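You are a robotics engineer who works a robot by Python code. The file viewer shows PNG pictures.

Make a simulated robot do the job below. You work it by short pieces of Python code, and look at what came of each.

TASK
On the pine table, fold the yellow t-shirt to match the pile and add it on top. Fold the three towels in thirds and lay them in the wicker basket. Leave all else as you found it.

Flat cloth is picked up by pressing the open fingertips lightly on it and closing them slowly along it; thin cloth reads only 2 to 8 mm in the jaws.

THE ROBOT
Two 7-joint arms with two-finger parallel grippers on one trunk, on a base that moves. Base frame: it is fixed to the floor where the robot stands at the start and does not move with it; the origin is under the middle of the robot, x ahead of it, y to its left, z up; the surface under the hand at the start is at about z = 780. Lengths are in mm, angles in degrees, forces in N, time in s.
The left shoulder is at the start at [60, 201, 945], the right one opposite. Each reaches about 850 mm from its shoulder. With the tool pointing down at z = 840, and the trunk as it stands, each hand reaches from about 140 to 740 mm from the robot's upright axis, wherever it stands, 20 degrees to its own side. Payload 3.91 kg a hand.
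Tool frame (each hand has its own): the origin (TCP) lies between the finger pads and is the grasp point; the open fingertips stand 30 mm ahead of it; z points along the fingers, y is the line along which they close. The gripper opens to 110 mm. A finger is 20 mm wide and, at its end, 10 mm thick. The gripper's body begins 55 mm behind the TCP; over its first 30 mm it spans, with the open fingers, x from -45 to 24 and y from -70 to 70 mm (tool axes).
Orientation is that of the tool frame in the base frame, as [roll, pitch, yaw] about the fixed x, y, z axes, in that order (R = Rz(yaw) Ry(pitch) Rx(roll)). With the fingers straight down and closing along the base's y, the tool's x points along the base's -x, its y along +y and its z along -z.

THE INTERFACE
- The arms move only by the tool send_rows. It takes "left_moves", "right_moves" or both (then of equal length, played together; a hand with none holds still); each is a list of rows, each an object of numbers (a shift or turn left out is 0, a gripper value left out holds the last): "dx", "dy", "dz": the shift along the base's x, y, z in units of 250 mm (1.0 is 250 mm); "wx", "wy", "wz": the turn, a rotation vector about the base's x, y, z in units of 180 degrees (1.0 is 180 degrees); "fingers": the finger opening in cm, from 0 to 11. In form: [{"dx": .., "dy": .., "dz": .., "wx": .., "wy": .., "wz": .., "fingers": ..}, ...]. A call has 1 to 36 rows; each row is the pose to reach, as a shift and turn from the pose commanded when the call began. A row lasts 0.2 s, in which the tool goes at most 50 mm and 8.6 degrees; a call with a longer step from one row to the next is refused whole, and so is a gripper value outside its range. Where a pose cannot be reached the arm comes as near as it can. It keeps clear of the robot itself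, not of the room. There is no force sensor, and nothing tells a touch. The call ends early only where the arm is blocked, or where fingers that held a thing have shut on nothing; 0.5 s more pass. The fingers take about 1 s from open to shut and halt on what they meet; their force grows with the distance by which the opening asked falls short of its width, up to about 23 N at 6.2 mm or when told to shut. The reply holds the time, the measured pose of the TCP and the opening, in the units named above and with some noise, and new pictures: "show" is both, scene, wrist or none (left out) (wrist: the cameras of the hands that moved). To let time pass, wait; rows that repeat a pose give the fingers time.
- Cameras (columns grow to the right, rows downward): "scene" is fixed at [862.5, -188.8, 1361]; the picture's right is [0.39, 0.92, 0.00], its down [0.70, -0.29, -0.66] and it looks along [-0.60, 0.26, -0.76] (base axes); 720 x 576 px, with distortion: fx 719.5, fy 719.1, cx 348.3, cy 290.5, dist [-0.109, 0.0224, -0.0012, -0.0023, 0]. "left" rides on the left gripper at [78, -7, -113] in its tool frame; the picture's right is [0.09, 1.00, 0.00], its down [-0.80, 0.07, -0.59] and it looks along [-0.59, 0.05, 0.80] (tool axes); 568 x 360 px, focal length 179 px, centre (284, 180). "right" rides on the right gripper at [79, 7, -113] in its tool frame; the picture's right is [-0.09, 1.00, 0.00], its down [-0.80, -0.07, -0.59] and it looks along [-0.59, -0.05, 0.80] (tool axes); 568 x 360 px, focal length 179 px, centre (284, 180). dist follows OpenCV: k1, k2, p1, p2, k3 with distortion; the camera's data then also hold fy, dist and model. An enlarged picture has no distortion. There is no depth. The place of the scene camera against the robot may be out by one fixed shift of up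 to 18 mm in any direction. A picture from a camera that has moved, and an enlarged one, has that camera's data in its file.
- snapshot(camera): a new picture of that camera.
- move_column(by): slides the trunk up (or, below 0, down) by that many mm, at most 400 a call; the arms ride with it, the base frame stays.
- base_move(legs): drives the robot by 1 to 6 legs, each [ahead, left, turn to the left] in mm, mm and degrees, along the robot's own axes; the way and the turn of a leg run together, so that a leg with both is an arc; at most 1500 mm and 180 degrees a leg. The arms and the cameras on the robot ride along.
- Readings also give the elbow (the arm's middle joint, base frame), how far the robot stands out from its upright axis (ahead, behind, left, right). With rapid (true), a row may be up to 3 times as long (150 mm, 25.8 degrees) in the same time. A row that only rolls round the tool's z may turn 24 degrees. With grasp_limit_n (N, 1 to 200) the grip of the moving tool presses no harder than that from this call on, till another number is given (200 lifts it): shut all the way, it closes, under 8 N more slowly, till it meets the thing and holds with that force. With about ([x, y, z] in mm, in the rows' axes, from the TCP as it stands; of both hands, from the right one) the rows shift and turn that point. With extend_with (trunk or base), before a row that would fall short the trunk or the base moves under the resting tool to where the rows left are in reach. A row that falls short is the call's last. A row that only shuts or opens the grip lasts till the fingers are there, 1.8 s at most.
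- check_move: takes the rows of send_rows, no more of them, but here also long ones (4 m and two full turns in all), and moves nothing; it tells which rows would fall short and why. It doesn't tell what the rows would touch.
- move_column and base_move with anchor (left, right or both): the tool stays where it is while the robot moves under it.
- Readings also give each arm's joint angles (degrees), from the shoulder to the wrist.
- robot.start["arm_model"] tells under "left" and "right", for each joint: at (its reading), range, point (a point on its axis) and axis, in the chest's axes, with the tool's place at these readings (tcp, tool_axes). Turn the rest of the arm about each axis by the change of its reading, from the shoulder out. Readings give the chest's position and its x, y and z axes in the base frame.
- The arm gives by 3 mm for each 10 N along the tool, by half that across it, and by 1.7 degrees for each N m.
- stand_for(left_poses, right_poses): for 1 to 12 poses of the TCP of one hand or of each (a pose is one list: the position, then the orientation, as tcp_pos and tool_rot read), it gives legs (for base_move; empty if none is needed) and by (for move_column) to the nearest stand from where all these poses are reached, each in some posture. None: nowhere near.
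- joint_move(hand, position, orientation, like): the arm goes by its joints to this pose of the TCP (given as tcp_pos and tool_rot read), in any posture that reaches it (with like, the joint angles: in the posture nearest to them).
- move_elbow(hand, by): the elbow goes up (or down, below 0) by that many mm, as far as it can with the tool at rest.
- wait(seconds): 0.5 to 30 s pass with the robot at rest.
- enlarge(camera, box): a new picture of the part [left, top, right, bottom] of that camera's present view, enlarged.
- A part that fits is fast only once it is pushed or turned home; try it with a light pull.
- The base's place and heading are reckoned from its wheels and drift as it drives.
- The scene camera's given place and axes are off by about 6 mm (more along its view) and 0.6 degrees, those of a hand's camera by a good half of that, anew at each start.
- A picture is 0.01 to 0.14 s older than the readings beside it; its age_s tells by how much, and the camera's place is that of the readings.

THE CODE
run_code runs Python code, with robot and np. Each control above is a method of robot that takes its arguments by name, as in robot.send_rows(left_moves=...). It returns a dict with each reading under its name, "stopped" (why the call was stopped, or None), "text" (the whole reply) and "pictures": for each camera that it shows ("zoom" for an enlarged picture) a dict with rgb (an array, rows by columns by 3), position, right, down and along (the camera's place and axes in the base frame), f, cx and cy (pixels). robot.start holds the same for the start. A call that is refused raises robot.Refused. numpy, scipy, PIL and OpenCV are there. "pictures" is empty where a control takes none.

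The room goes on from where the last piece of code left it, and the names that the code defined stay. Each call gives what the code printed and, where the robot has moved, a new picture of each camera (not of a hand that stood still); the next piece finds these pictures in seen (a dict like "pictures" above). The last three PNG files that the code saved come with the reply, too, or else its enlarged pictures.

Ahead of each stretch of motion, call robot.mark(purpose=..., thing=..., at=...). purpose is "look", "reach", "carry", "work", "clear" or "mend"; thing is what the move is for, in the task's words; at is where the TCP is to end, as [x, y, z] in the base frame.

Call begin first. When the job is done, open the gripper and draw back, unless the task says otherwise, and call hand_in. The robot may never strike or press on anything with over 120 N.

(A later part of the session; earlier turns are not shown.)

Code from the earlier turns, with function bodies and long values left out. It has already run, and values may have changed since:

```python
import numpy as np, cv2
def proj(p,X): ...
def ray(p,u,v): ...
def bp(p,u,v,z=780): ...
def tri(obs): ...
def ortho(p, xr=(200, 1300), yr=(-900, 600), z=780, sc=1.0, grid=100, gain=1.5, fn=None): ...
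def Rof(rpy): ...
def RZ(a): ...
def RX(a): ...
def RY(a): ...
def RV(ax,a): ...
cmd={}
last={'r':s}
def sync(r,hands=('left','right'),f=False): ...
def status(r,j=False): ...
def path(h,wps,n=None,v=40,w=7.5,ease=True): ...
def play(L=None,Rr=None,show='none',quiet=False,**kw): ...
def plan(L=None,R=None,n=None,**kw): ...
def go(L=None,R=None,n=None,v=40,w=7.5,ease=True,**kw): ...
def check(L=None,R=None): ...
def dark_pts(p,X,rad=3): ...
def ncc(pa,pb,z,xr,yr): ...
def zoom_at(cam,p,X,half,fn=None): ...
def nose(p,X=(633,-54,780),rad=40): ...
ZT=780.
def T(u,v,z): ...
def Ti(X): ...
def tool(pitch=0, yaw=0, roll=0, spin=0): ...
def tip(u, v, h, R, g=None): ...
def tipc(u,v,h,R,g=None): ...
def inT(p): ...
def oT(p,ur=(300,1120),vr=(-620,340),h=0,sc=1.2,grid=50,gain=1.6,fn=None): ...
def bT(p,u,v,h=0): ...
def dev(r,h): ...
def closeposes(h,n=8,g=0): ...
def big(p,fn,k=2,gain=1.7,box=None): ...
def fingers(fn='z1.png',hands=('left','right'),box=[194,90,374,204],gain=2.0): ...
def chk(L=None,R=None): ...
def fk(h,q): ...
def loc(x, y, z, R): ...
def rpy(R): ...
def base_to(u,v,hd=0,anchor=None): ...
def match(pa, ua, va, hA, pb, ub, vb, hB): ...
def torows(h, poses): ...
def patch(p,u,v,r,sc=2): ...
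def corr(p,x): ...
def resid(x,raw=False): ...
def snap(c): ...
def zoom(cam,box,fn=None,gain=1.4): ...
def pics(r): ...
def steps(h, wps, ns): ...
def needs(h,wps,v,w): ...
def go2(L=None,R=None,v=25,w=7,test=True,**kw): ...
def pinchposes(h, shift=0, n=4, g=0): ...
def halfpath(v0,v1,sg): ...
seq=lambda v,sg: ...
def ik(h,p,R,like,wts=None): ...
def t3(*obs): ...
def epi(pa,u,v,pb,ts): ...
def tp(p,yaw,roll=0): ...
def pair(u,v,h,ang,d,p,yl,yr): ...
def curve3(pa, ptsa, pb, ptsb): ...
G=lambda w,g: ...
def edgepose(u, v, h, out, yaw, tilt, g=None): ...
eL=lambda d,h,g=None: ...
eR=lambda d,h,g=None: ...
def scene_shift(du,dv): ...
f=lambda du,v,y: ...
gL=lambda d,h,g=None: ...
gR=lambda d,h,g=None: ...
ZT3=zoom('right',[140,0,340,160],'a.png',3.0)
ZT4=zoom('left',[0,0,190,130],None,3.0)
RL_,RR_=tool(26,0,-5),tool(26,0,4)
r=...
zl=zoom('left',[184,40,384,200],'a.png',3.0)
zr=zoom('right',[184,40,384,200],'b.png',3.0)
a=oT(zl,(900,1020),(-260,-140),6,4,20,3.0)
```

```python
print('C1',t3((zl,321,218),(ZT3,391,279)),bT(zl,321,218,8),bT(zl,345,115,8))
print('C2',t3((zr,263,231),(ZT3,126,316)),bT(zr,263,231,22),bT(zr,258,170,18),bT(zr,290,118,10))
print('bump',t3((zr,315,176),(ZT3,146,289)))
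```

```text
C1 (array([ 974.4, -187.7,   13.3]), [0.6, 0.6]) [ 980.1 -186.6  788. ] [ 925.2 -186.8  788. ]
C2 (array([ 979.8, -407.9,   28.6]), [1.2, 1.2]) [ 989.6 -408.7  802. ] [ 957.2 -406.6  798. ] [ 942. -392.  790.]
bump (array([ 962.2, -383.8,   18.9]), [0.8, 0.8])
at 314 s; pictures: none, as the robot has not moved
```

```python
r=go2([tip(963,-199,14,RL_,44),tip(963,-199,1.8,RL_,44)],[tip(970,-396,14,RR_,44),tip(970,-396,1.8,RR_,44)],v=14)
print(dev(r,'left'),dev(r,'right'))
r=play(pinchposes('left',-9,4),pinchposes('right',8,4),show='wrist');P41=pics(r)
fingers('z1.png')
```

```text
t 315.4 stopped None
left [961.1, -225.1, 813.5] [-174.5, 25.8, -173.0] gap 44.0 | cmd [ 962.1 -225.2  812.2] 44.0 
right [984.6, -425.9, 813.7] [175.4, 26.2, -177.4] gap 44.0 | cmd [ 984.6 -425.3  812.2] 44.0 
[-1.   0.1  1.3] [ 0.  -0.6  1.5]
t 317.1 stopped None
left [962.9, -233.4, 814.4] [-174.5, 26.1, -173.3] gap 3.2 | cmd [ 962.8 -234.1  812.9] 0.0 
right [985.0, -417.3, 813.9] [175.7, 26.3, -177.3] gap 5.2 | cmd [ 983.9 -417.3  812.8] 0.0
at 317 s; pictures: scene, right, left, z1.png
```

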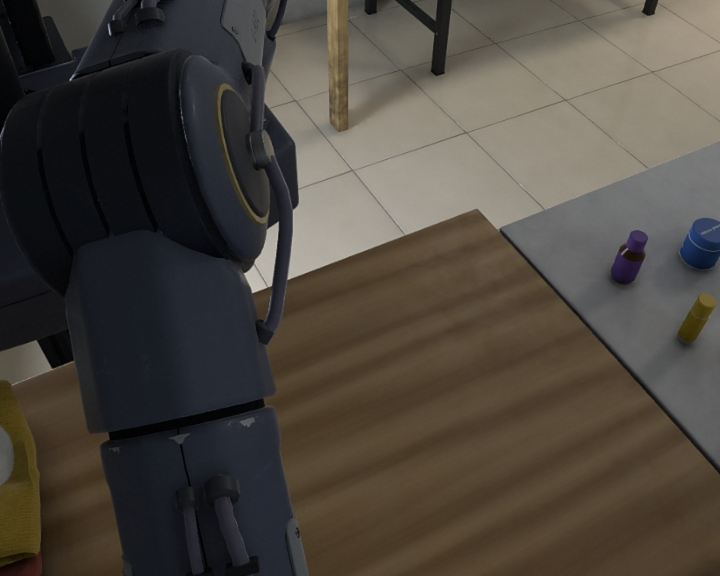

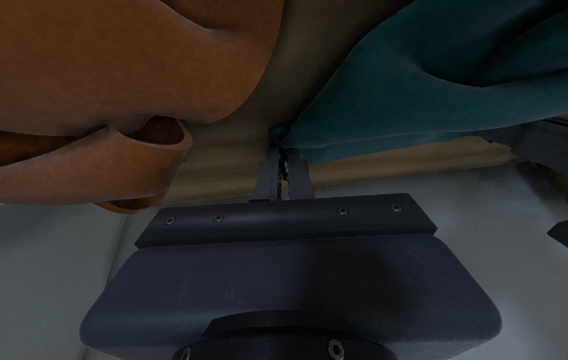

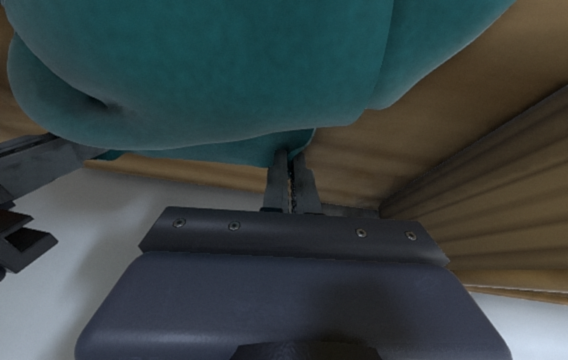

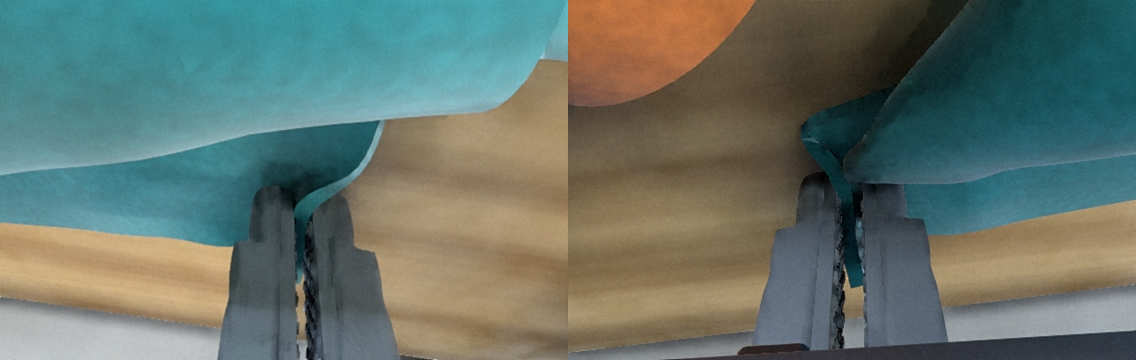

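```python
robot.mark(purpose="carry",thing="teal towel",at=list(map(float,T(760,-200,ZT+420))))
def two(u,vc,h,d,p,ro=0,g=None): return tipc(u,vc+d/2,h,tool(p,0,-ro),g),tipc(u,vc-d/2,h,tool(p,0,ro),g)
W=[(tipc(958,-205,40,RL_),tipc(963,-388,40,RR_)),two(915,-285,130,190,28,5),two(840,-250,250,194,36,6)]
r=go2([w[0] for w in W],[w[1] for w in W],v=24,show='wrist');status(r,True);P42=pics(r);fingers('z1.png')
```

```text
t 321.0 stopped None
left [831.1, -188.6, 1054.2] [-172.6, 35.6, -171.1] gap 3.0 | cmd [ 831.5 -188.9 1054.1] 0.0 
right [846.2, -387.3, 1054.5] [172.5, 35.6, -179.8] gap 5.2 | cmd [ 846.8 -387.4 1054.1] 0.0 
t 321.0 stopped None
left [831.1, -188.6, 1054.2] [-172.6, 35.6, -171.1] gap 3.0 | cmd [ 831.5 -188.9 1054.1] 0.0 ('J', [-50.6, 48.3, -42.1, 96.8, 13.7, 14.6, 10.9], 'E', [465.0, -164.0, 1417.0])
right [846.2, -387.3, 1054.5] [172.5, 35.6, -179.8] gap 5.2 | cmd [ 846.8 -387.4 1054.1] 0.0 ('J', [-10.6, 32.4, -3.8, 101.9, -53.2, 17.5, 50.7], 'E', [510.0, -525.0, 1418.0])
at 322 s; pictures: scene, right, left, z1.png
```

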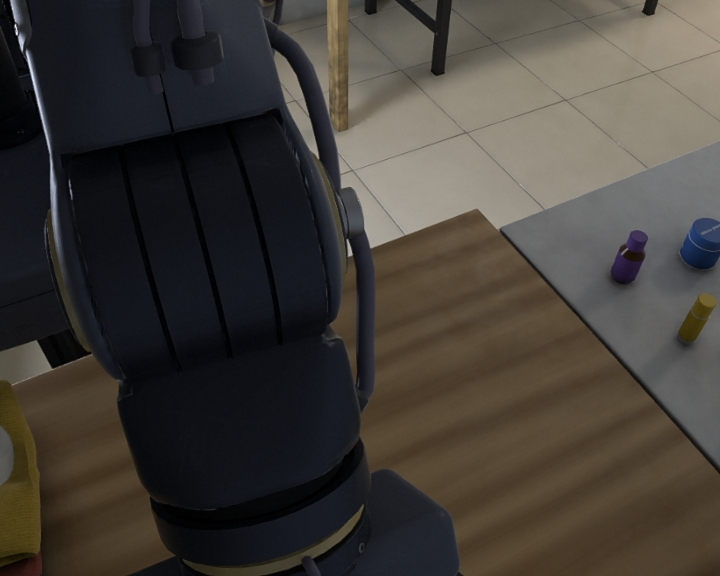

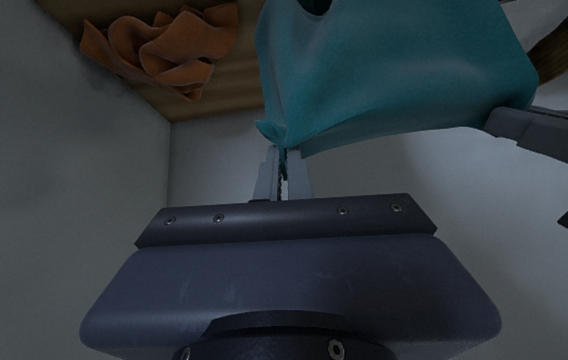

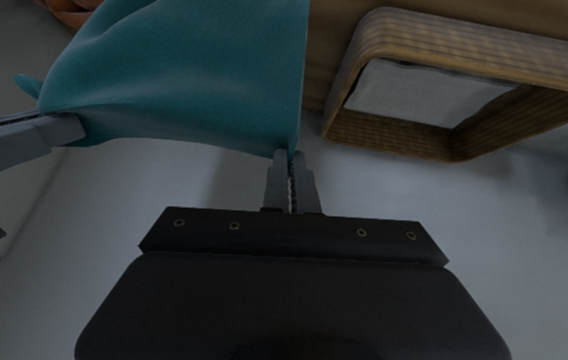

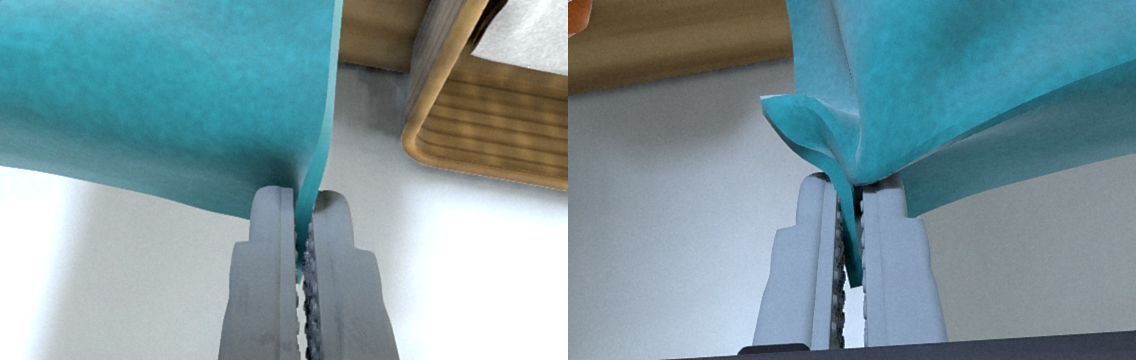

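```python
ZO4=zoom('right',[60,0,260,126],'b.png',3.0)
W=[two(790,-220,340,196,42,6),two(760,-200,400,198,46,6)]
r=go2([w[0] for w in W],[w[1] for w in W],v=24,show='none');status(r,True)
r=base_to(130,-35);status(r,True);P43={k:snap(k) for k in ('left','right','scene')};fingers('z1.png')
```

```text
t 324.2 stopped None
left [744.2, -142.8, 1200.9] [-171.3, 45.7, -169.3] gap 3.2 | cmd [ 743.8 -143.9 1200.7] 0.0 
right [759.2, -344.8, 1200.9] [171.3, 45.5, 178.4] gap 5.2 | cmd [ 759.3 -345.6 1200.7] 0.0 
t 324.2 stopped None
left [744.2, -142.8, 1200.9] [-171.3, 45.7, -169.3] gap 3.2 | cmd [ 743.8 -143.9 1200.7] 0.0 ('J', [-86.6, 28.4, -75.0, 111.6, 2.2, 19.0, 16.4], 'E', [311.0, -118.0, 1473.0])
right [759.2, -344.8, 1200.9] [171.3, 45.5, 178.4] gap 5.2 | cmd [ 759.3 -345.6 1200.7] 0.0 ('J', [-31.4, 10.4, -5.6, 112.0, -58.9, 31.7, 64.8], 'E', [386.0, -552.0, 1462.0])
base [130.6, -122.4, 4.2] T [128.7 -30.4   0. ] stopped None stands out [530.0, 290.0, 290.0, 360.0]
t 326.2 stopped None
left [621.0, 6.5, 1200.9] [-171.3, 45.7, -169.4] gap 3.2 | cmd [ 621.     6.5 1200.9] 0.0 ('J', [-86.8, 28.4, -75.1, 111.7, 2.2, 19.0, 16.4], 'E', [188.0, 32.0, 1473.0])
right [636.2, -195.0, 1201.5] [171.3, 45.6, 178.3] gap 5.2 | cmd [ 636.2 -195.  1201.5] 0.0 ('J', [-31.4, 10.4, -5.6, 112.0, -59.0, 31.7, 64.9], 'E', [263.0, -402.0, 1462.0])
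at 328 s; pictures: scene, right, left, b.png, z1.png
```

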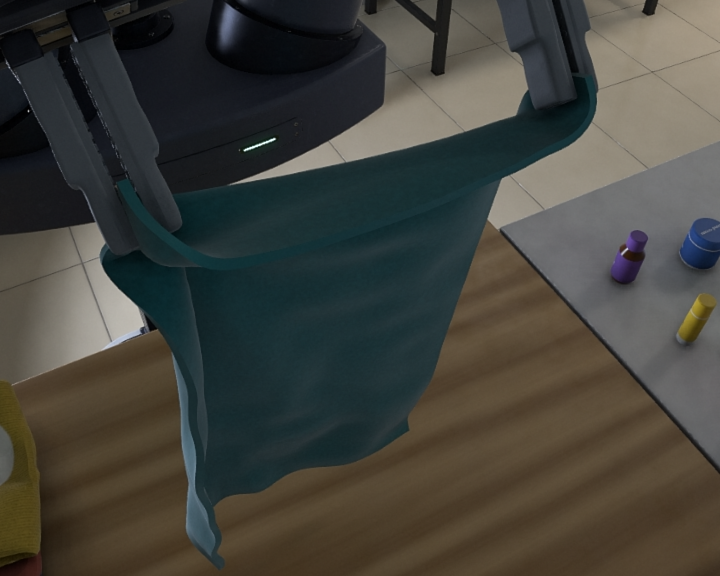

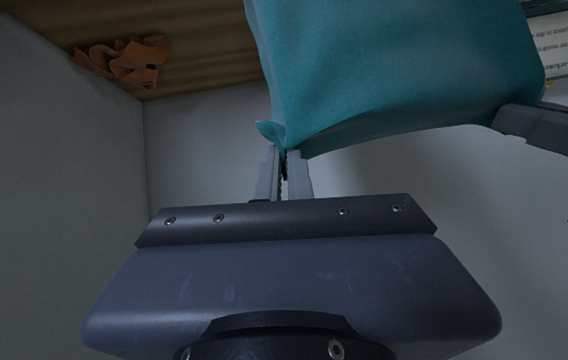

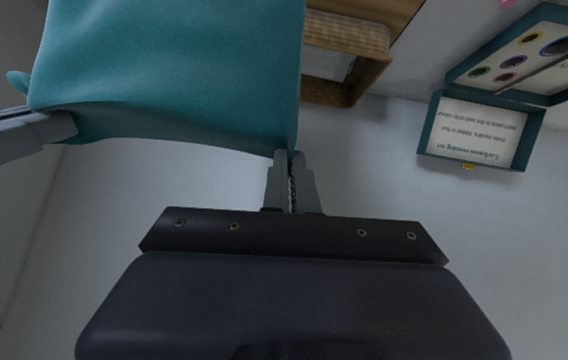

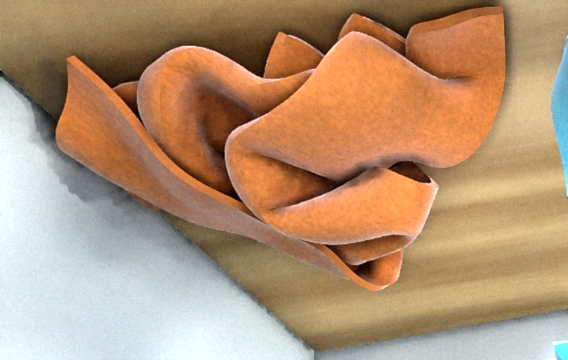

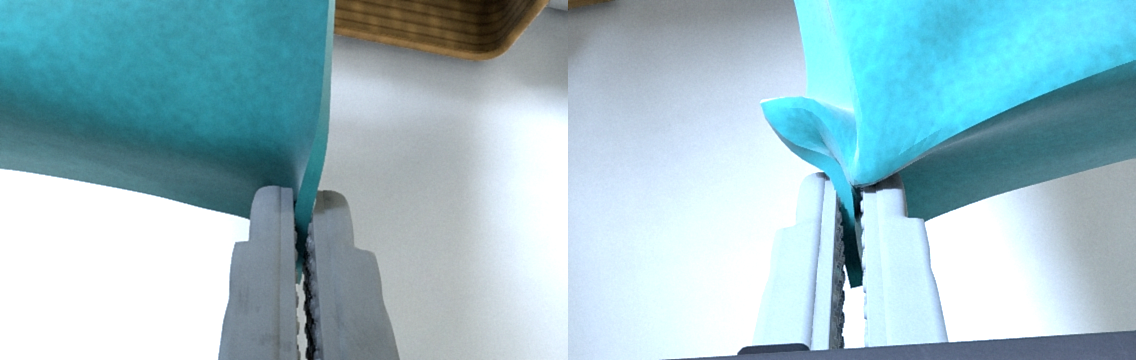

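```python
for h in ('left','right'): print(h,(Ti(cmd[h][0]+30*cmd[h][1].as_matrix()[:,2])-[0,0,ZT]).round(1))
ps=P43['scene']
for nm,(x,y) in dict(LB=(408,431),RB=(221,568),mid=(300,469),rb2=(212,505)).items():
    print(nm,[tuple(bT(ps,x,y,hh)[:2].round())+(hh,) for hh in (20,40,60,80,100)])
print('tips in scene',[proj(ps,cmd[h][0]+30*cmd[h][1].as_matrix()[:,2])[0].round() for h in ('left','right')])
for u_,p_ in ((425,20),(425,10),(425,0),(425,-10),(450,10)):
    l_,r_=two(u_,-40,25,198,p_,5); print(u_,p_); chk([l_],[r_])
```

```text
left [649.1  58.3 400.2]
right [ 648.7 -139.3  400.8]
LB [(np.float64(588.0), np.float64(42.0), 20), (np.float64(598.0), np.float64(35.0), 40), (np.float64(607.0), np.float64(28.0), 60), (np.float64(616.0), np.float64(21.0), 80), (np.float64(626.0), np.float64(14.0), 100)]
RB [(np.float64(631.0), np.float64(-152.0), 20), (np.float64(638.0), np.float64(-152.0), 40), (np.float64(646.0), np.float64(-152.0), 60), (np.float64(654.0), np.float64(-152.0), 80), (np.float64(662.0), np.float64(-152.0), 100)]
mid [(np.float64(579.0), np.float64(-60.0), 20), (np.float64(589.0), np.float64(-63.0), 40), (np.float64(598.0), np.float64(-66.0), 60), (np.float64(608.0), np.float64(-70.0), 80), (np.float64(618.0), np.float64(-73.0), 100)]
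rb2 [(np.float64(577.0), np.float64(-140.0), 20), (np.float64(586.0), np.float64(-140.0), 40), (np.float64(596.0), np.float64(-141.0), 60), (np.float64(606.0), np.float64(-141.0), 80), (np.float64(616.0), np.float64(-142.0), 100)]
tips in scene [array([559.,  99.]), array([135., 230.])]
425 20
left hand would fall short: row 1 (row 1: the arm would meet the robot's body; short by 85.0 mm and 5.0 degrees; the last pose is in reach with the trunk moved by -100.0 mm; with extend_with the robot looks for a place from which the rows are in reach)
right hand would fall short: row 1 (row 1: the arm would meet the robot's body; short by 84.0 mm and 5.0 degrees; the last pose is in reach with the trunk moved by -100.0 mm; with extend_with the robot looks for a place from which the rows are in reach)
425 10
left hand would fall short: row 1 (row 1: the arm would meet the robot's body; short by 51.0 mm and 4.0 degrees; the last pose is in reach with the trunk moved by -50.0 mm; with extend_with the robot looks for a place from which the rows are in reach)
right hand would fall short: row 1 (row 1: the arm would meet the robot's body; short by 50.0 mm and 4.0 degrees; the last pose is in reach with the trunk moved by -50.0 mm; with extend_with the robot looks for a place from which the rows are in reach)
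425 0
every row is in reach
425 -10
every row is in reach
450 10
every row is in reach
at 333 s; pictures: scene
```

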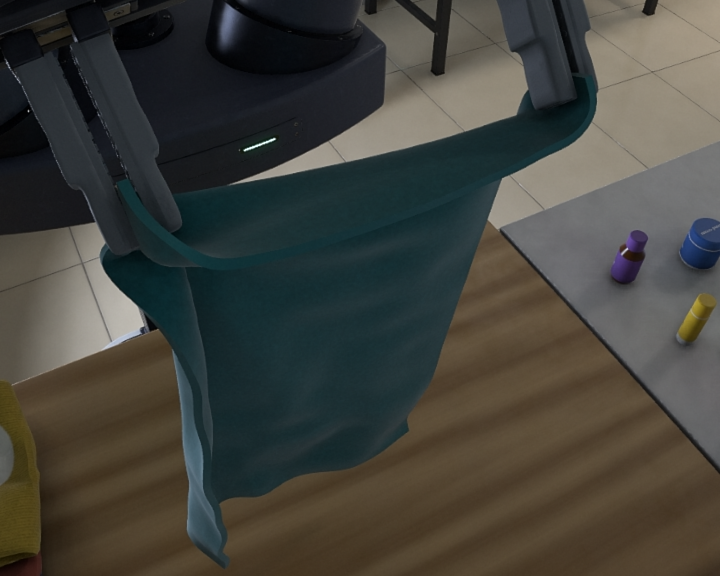

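```python
robot.mark(purpose="work",thing="teal towel",at=list(map(float,T(440,-35,ZT+55))))
VC=-35
W=[two(760,VC,380,198,50,6),two(845,VC,368,198,52,6)]
r=go2([w[0] for w in W],[w[1] for w in W],v=22,show='none',quiet=True)
W=[two(835,VC,355,198,52,6),two(760,VC,318,198,45,6),two(640,VC,225,198,32,6),two(520,VC,112,198,16,5),two(455,VC,50,198,4,5),two(438,VC,28,198,0,5)]
r=go2([w[0] for w in W],[w[1] for w in W],v=20,show='both');status(r,True);P44=pics(r)
a=oT(P44['scene'],(350,850),(-260,200),3,2,50,2.2,'a.png')
```

```text
t 341.9 stopped None
left [431.1, -2.0, 837.6] [-174.9, 0.2, -175.5] gap 3.0 | cmd [431.6  -2.  837.9] 0.0 
right [447.0, -204.0, 838.1] [174.9, -0.1, -175.8] gap 5.2 | cmd [ 447.2 -204.6  837.9] 0.0 
t 341.9 stopped None
left [431.1, -2.0, 837.6] [-174.9, 0.2, -175.5] gap 3.0 | cmd [431.6  -2.  837.9] 0.0 ('J', [-26.4, 57.3, -16.8, 129.9, 9.3, -2.1, 7.6], 'E', [434.0, 42.0, 1353.0])
right [447.0, -204.0, 838.1] [174.9, -0.1, -175.8] gap 5.2 | cmd [ 447.2 -204.6  837.9] 0.0 ('J', [-30.9, 58.5, -22.0, 129.6, -74.0, -4.6, 92.0], 'E', [446.0, -225.0, 1355.0])
at 342 s; pictures: scene, right, left, a.png
```

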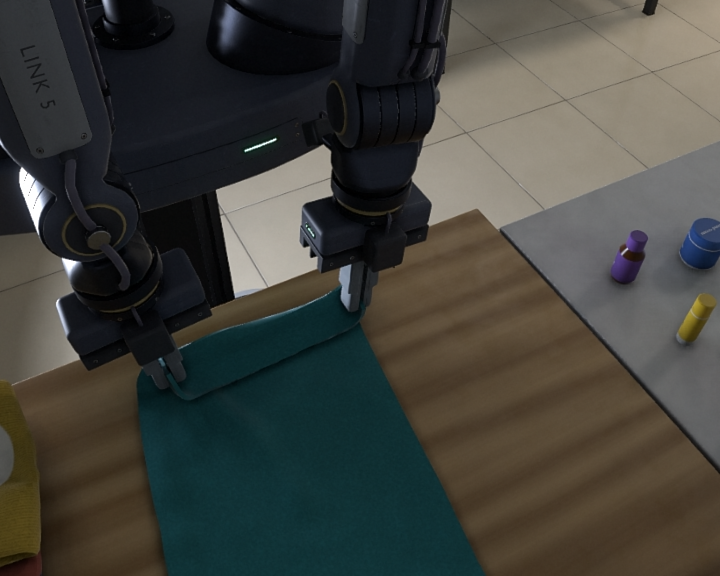

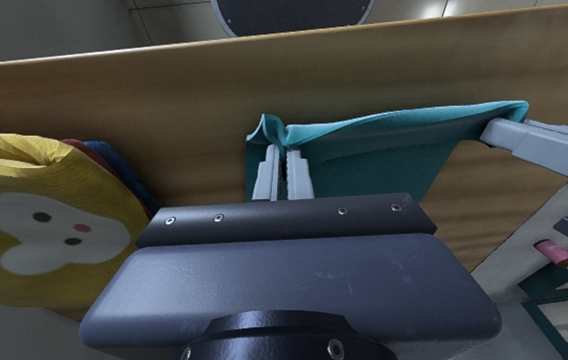

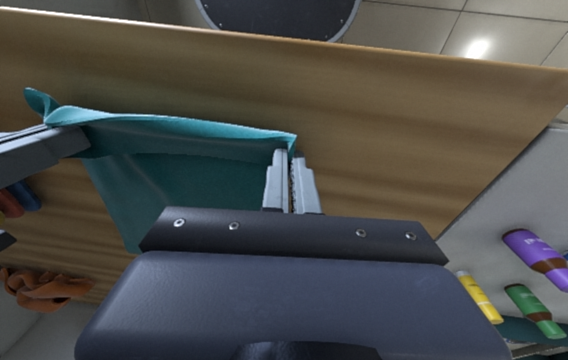

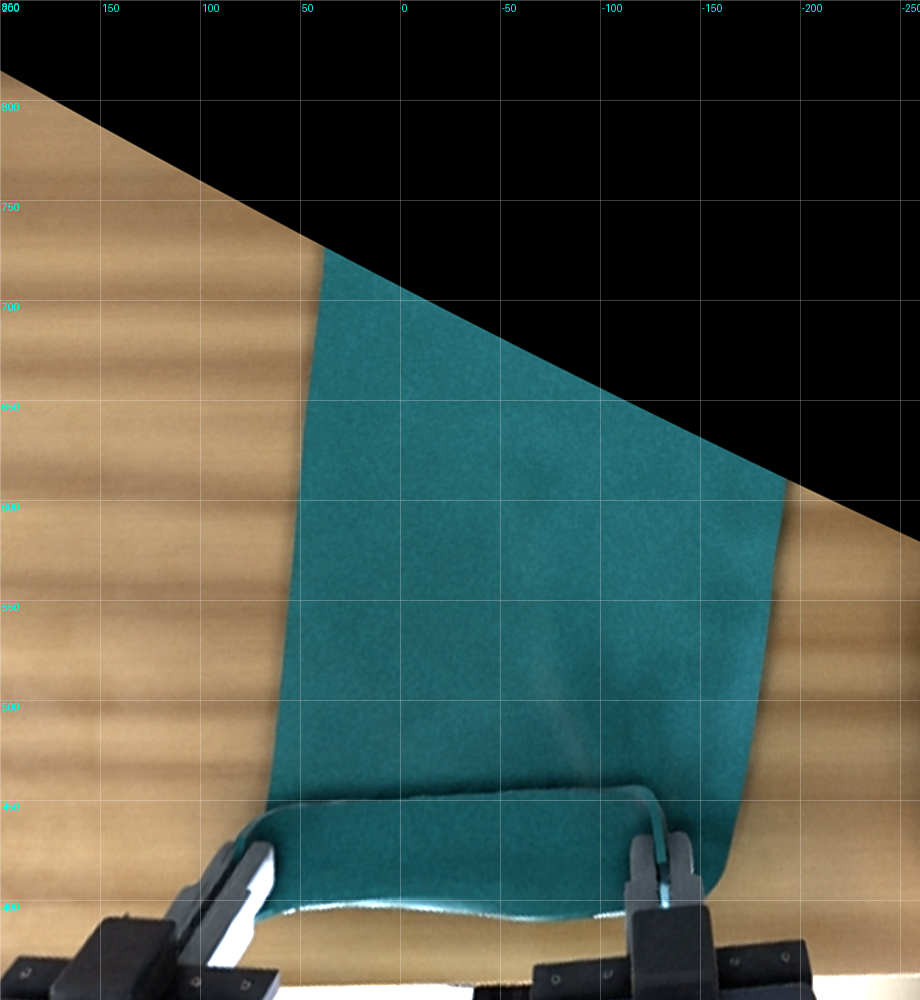

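```python
zr=zoom('right',[204,80,384,194],'a.png',2.2)
zl=zoom('left',[0,60,180,174],'b.png',2.2)
zs=zoom('scene',[100,320,280,464],'c.png',3.0)
```

```text
at 342 s; pictures: a.png, b.png, c.png
```

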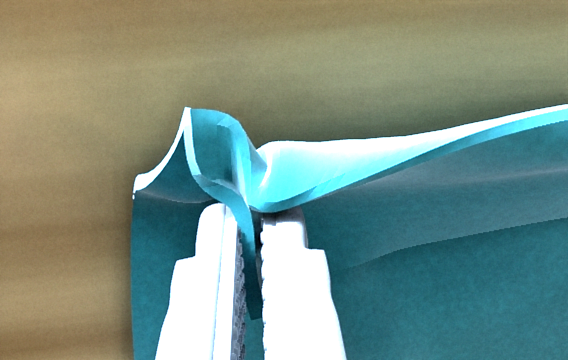

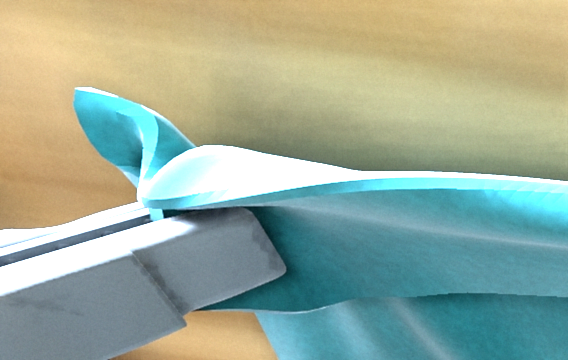

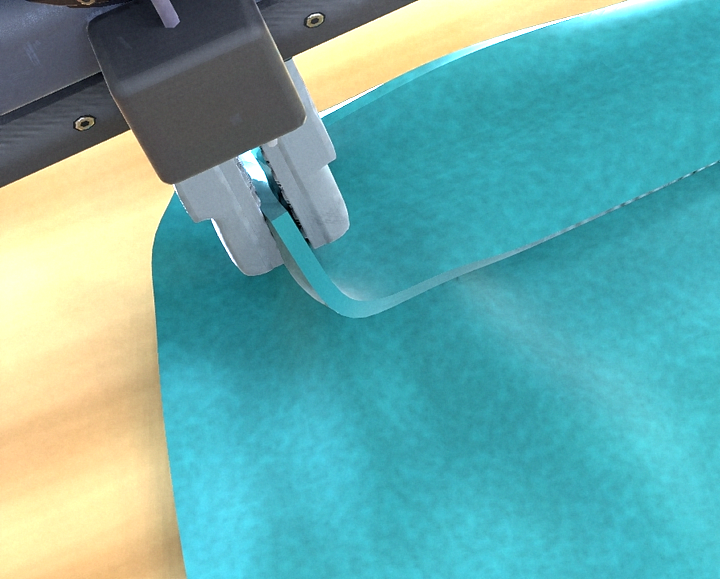

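```python
robot.mark(purpose="mend",thing="teal towel",at=list(map(float,T(438,-134,ZT+46))))
Rn=tool(0,0,5)
R=steps('right',[tipc(438,-134,17,Rn,0),tipc(438,-135,16,Rn,16)],[2,2])
r=play(None,R,show='wrist');P45=pics(r)
zr=zoom('right',[204,80,384,194],'a.png',2.2)
zl=zoom('left',[0,60,180,174],'b.png',2.2)
zs=zoom('scene',[100,320,280,464],'c.png',3.0)
```

```text
t 348.8 stopped None
left [431.3, -1.8, 837.9] [-175.0, 0.3, -175.5] gap 3.0 | cmd [431.6  -2.  837.9] 0.0 
right [447.7, -206.2, 825.2] [175.1, 0.0, -175.4] gap 15.5 | cmd [ 447.3 -205.6  825.9] 16.0
at 349 s; pictures: scene, right, a.png, b.png, c.png
```

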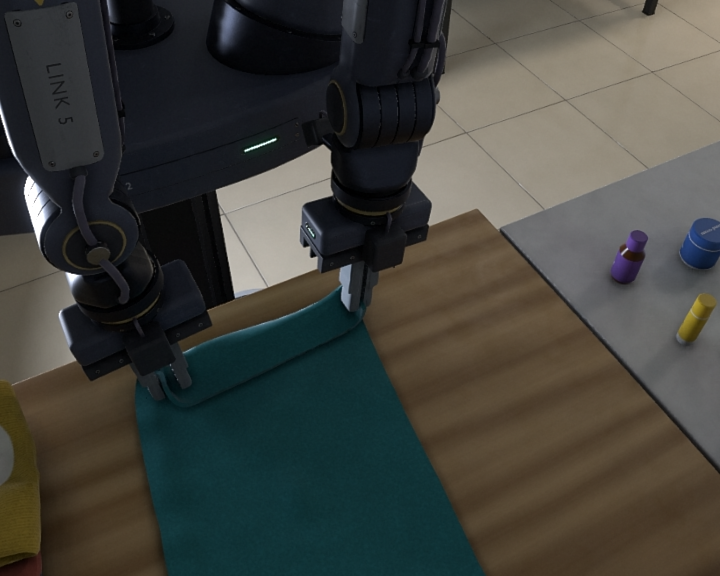

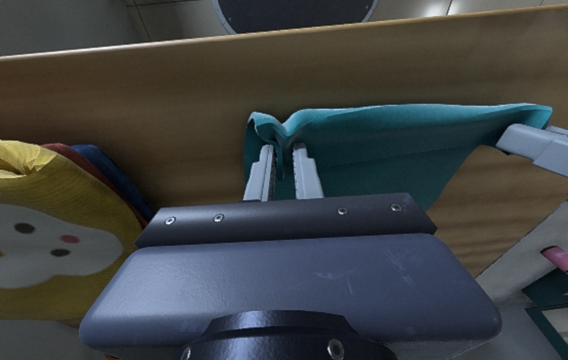

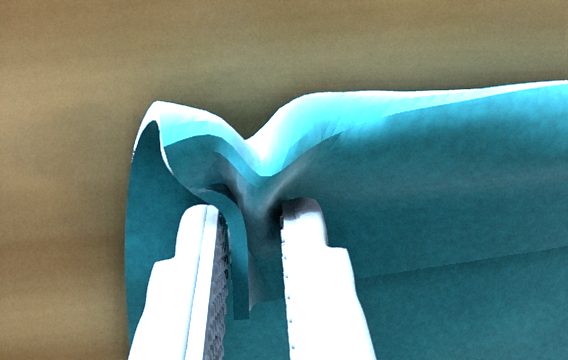

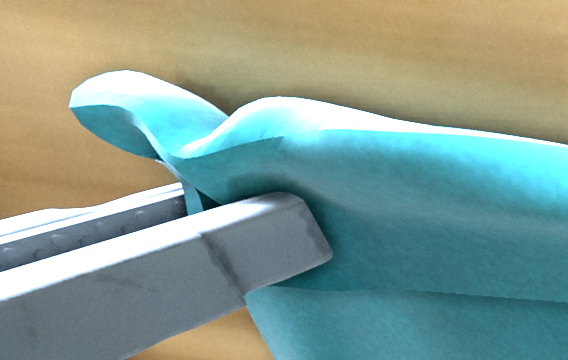

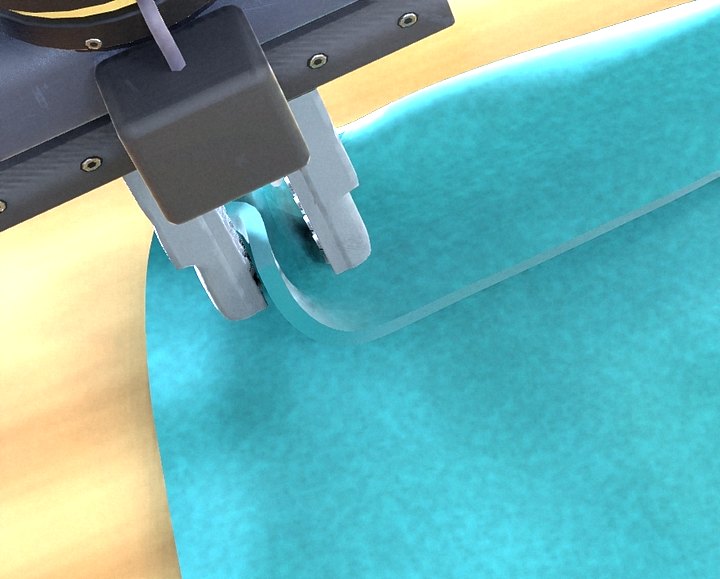

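```python
r=play(None,pinchposes('right',-2,3));
robot.mark(purpose="work",thing="teal towel",at=list(map(float,T(570,-66,ZT+50))))
def two(u,vc,h,d,p,ro=0,g=None,ang=0):
    e=np.array([-np.sin(np.radians(ang)),np.cos(np.radians(ang))])*d/2
    return tipc(u+e[0],vc+e[1],h,tool(p,ang,-ro),g),tipc(u-e[0],vc-e[1],h,tool(p,ang,ro),g)
def go_two(W,**kw): return go2([w[0] for w in W],[w[1] for w in W],**kw)
if r['right_finger_gap']>1.5:
    r=go_two([two(460,-45,55,200,5,5,ang=-3),two(515,-58,68,201,20,5,ang=-6)],v=16,show='both');status(r,True);P46=pics(r)
    a=oT(P46['scene'],(380,800),(-260,150),3,2,50,2.2,'a.png');b=oT(P46['left'],(380,800),(-260,150),3,2,50,2.2,'b.png');c=oT(P46['right'],(380,800),(-260,150),3,2,50,2.2,'c.png')
```

```text
t 355.2 stopped None
left [431.5, -2.6, 837.9] [-174.8, 0.3, -175.5] gap 3.0 | cmd [431.6  -2.  837.9] 0.0 
right [448.3, -207.0, 824.9] [174.7, -0.1, -175.5] gap 6.5 | cmd [ 447.4 -207.6  825.7] 0.0 
t 357.0 stopped None
left [510.0, -17.7, 876.5] [-174.7, 19.8, -179.9] gap 3.0 | cmd [510.5 -17.1 876.1] 0.0 
right [505.6, -222.4, 875.7] [174.6, 19.9, 176.8] gap 6.2 | cmd [ 504.8 -222.9  876.1] 0.0 
t 357.0 stopped None
left [510.0, -17.7, 876.5] [-174.7, 19.8, -179.9] gap 3.0 | cmd [510.5 -17.1 876.1] 0.0 ('J', [-34.3, 53.9, -21.1, 128.4, 8.6, -13.9, 6.4], 'E', [407.0, 21.0, 1379.0])
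right [505.6, -222.4, 875.7] [174.6, 19.9, 176.8] gap 6.2 | cmd [ 504.8 -222.9  876.1] 0.0 ('J', [-54.7, 67.6, -49.1, 134.4, -42.8, -28.9, 78.1], 'E', [371.0, -113.0, 1347.0])
at 357 s; pictures: scene, right, left, a.png, b.png, c.png
```

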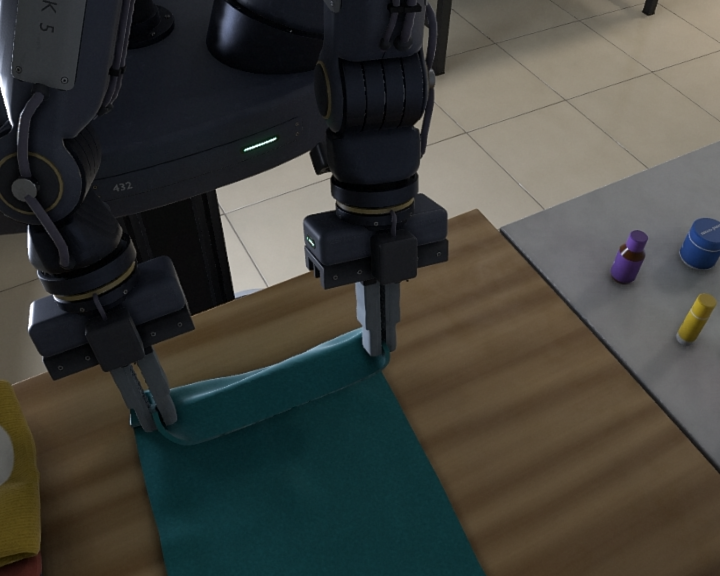

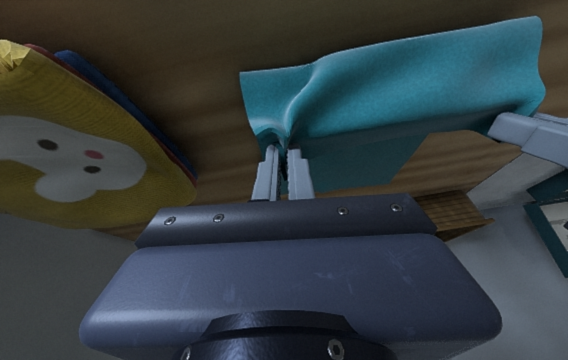

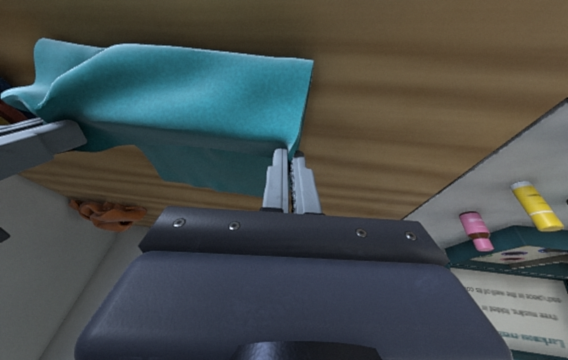

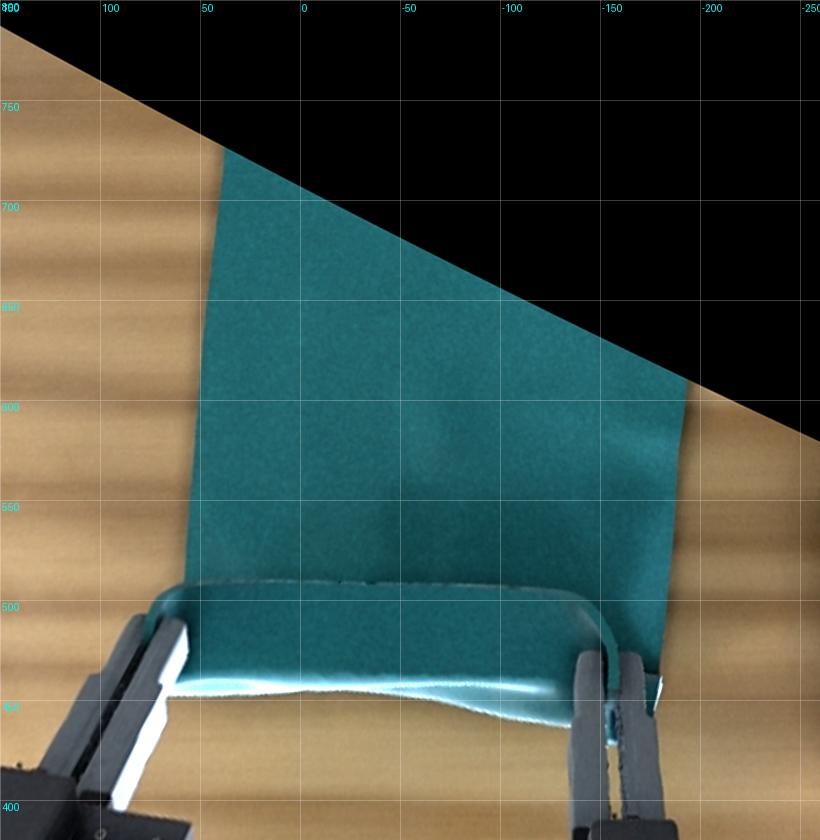

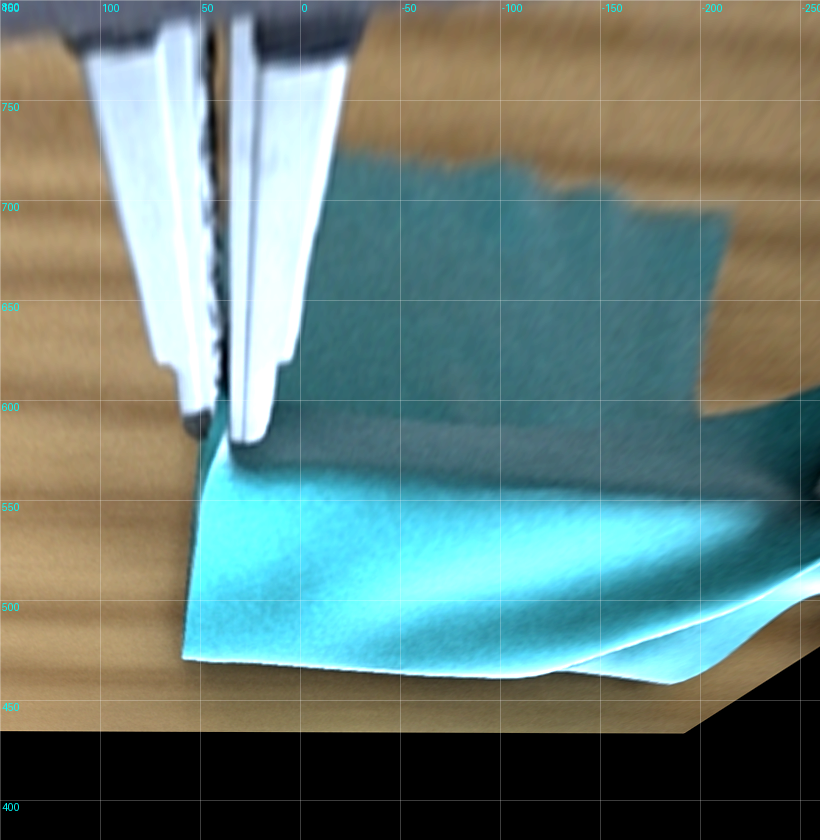

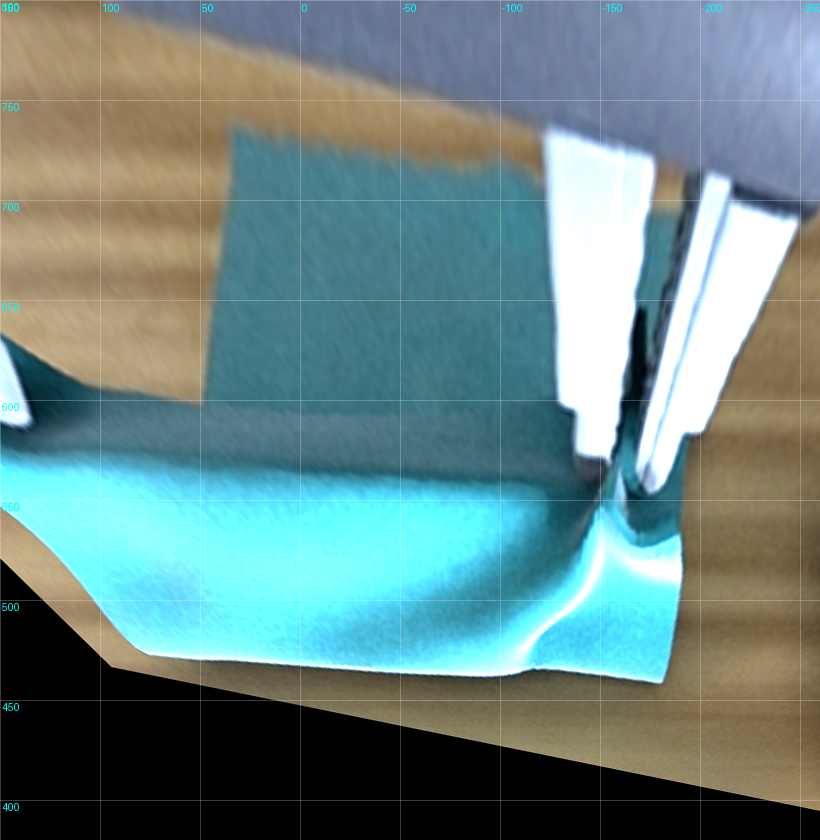

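```python
zr=zoom('right',[204,80,384,194],'a.png',1.8)
zl=zoom('left',[0,40,180,154],'b.png',1.8)
zs=zoom('scene',[90,340,270,484],'c.png',3.0)
```

```text
at 357 s; pictures: a.png, b.png, c.png
```

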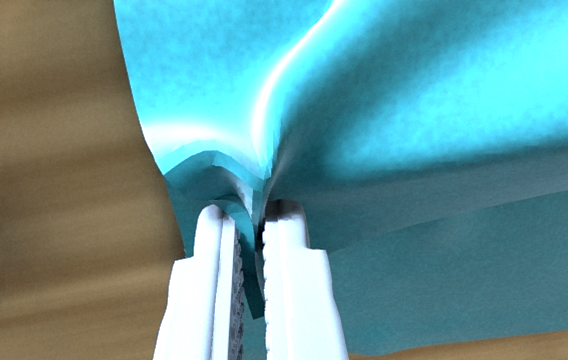

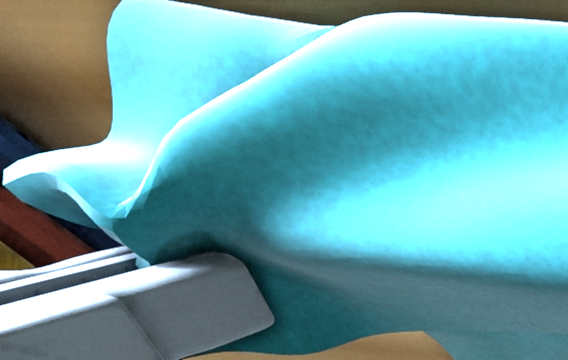

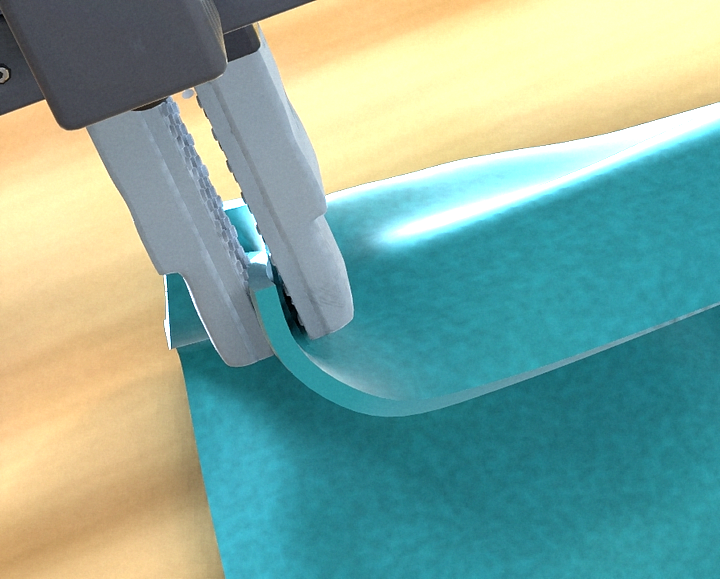

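```python
RLf,RRf=tool(20,-9,-5),tool(14,-10,5)
r=go2([tipc(560,33,50,RLf),tipc(580,29,24,RLf)],[tipc(512,-160,42,RRf),tipc(522,-162,18,RRf)],v=14,quiet=True)
robot.mark(purpose="mend",thing="teal towel",at=list(map(float,T(532,-164,ZT+48))))
R=steps('right',[tipc(522,-163,17,RRf,17)],[2])
r=play(None,R,show='both');P47=pics(r)
zr=zoom('right',[204,80,384,194],'b.png',1.8)
zs=zoom('scene',[90,340,270,484],'c.png',3.0)
a=oT(P47['scene'],(380,800),(-260,150),8,2,50,2.2,'a.png')
```

```text
t 360.1 stopped None
left [565.8, -25.2, 831.6] [-174.8, 19.8, 177.1] gap 3.0 | cmd [566.  -25.3 832.1] 0.0 
right [525.7, -227.0, 825.4] [174.8, 13.7, 173.2] gap 17.2 | cmd [ 525.5 -226.3  826. ] 17.0
at 360 s; pictures: scene, right, left, b.png, c.png, a.png
```

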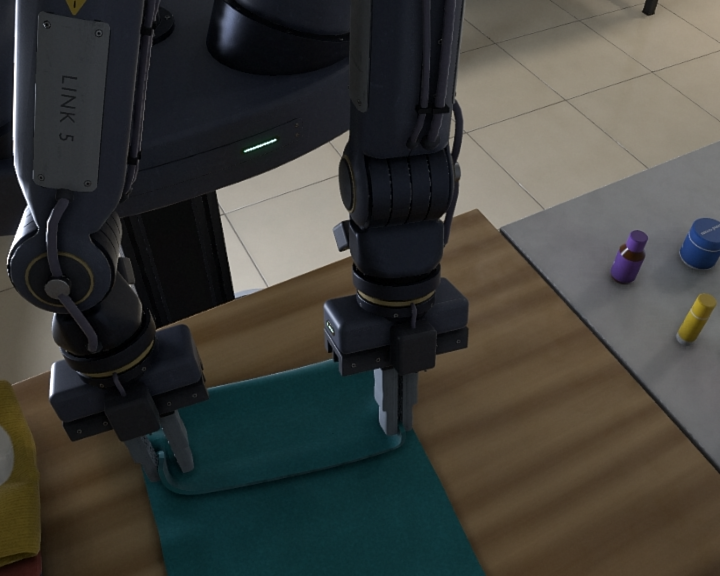

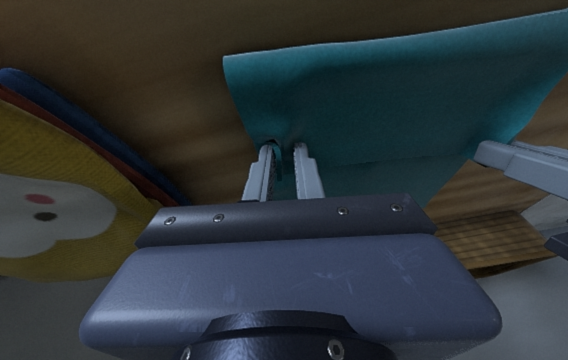

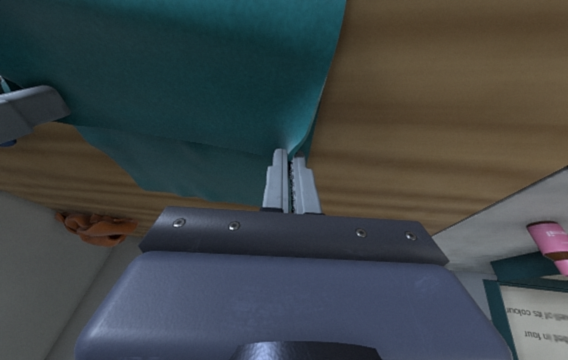

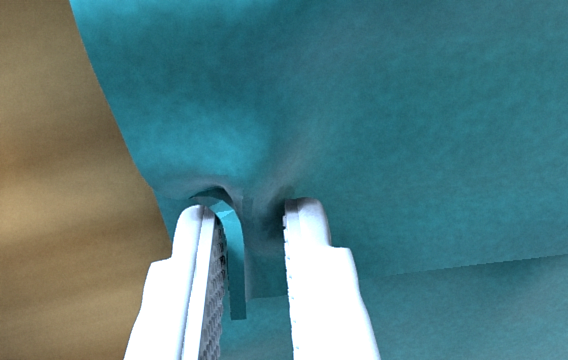

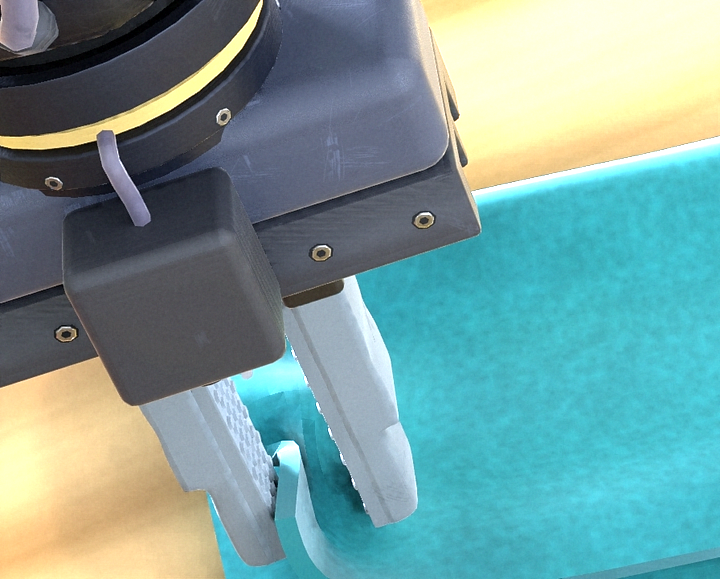

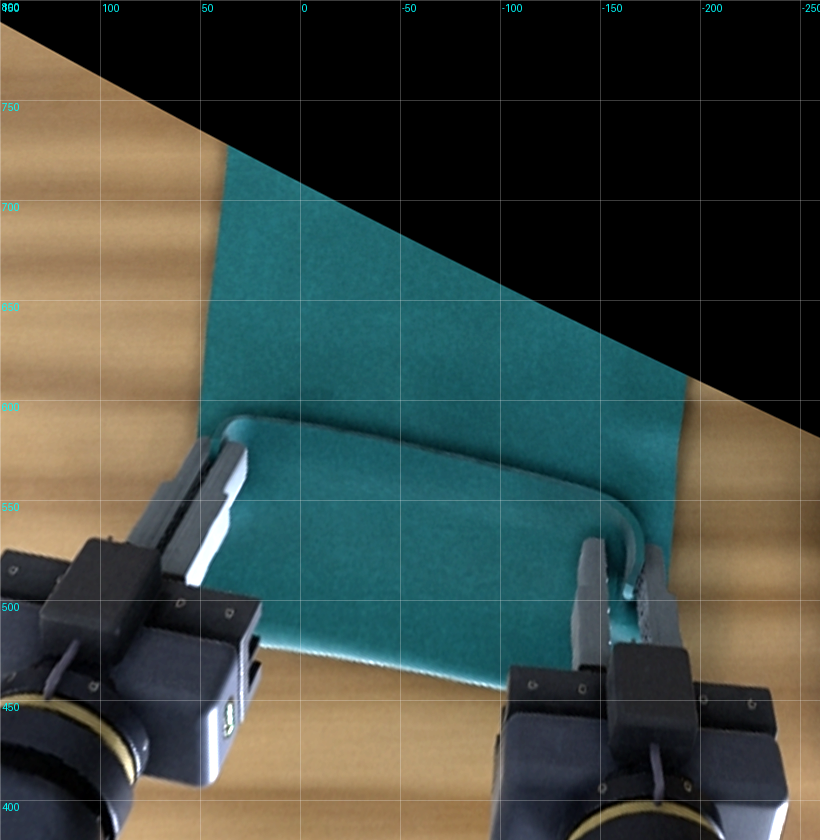

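```python
robot.mark(purpose="clear",thing="teal towel",at=list(map(float,T(590,-66,ZT+100))))
L=steps('left',[tipc(580,33,22,RLf,24),tipc(583,38,45,RLf,30)],[3,2])
R=steps('right',[tipc(524,-168,19,RRf,28),tipc(530,-174,45,RRf,32)],[3,2])
r=play(L,R,quiet=True)
robot.mark(purpose="reach",thing="teal towel",at=list(map(float,T(703,-88,ZT+32))))
eL=lambda u,v,h,g=None,t=3: edgepose(u,v,h,-10,-100,t,g)
eR=lambda u,v,h,g=None,t=3: edgepose(u,v,h,-10,80,t,g)
r=go2([tipc(640,40,100,tool(8,-50,0),38),eL(718,11,75,38)],[tipc(600,-190,100,tool(6,35,0),38),eR(684,-188,75,38)],v=22,w=8,show='both');status(r,True);P48=pics(r)
a=oT(P48['scene'],(400,800),(-260,120),6,2,50,2.2,'a.png');b=oT(P48['left'],(400,800),(-260,120),3,2,50,2.2,'b.png');c=oT(P48['right'],(400,800),(-260,120),3,2,50,2.2,'c.png')
```

```text
t 364.8 stopped None
left [716.5, -35.6, 885.2] [-176.9, 0.1, 84.4] gap 38.0 | cmd [716.6 -36.1 885. ] 38.0 
right [699.5, -237.5, 883.9] [176.9, -0.2, -95.7] gap 38.2 | cmd [ 698.  -237.1  885. ] 38.0 
t 364.8 stopped None
left [716.5, -35.6, 885.2] [-176.9, 0.1, 84.4] gap 38.0 | cmd [716.6 -36.1 885. ] 38.0 ('J', [-11.5, 71.3, 4.3, 60.2, -27.2, 59.5, -69.9], 'E', [490.0, 80.0, 1263.0])
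right [699.5, -237.5, 883.9] [176.9, -0.2, -95.7] gap 38.2 | cmd [ 698.  -237.1  885. ] 38.0 ('J', [-30.6, 72.8, -50.7, 76.4, -143.4, -53.2, 82.6], 'E', [474.0, -181.0, 1290.0])
at 365 s; pictures: scene, right, left, a.png, b.png, c.png
```

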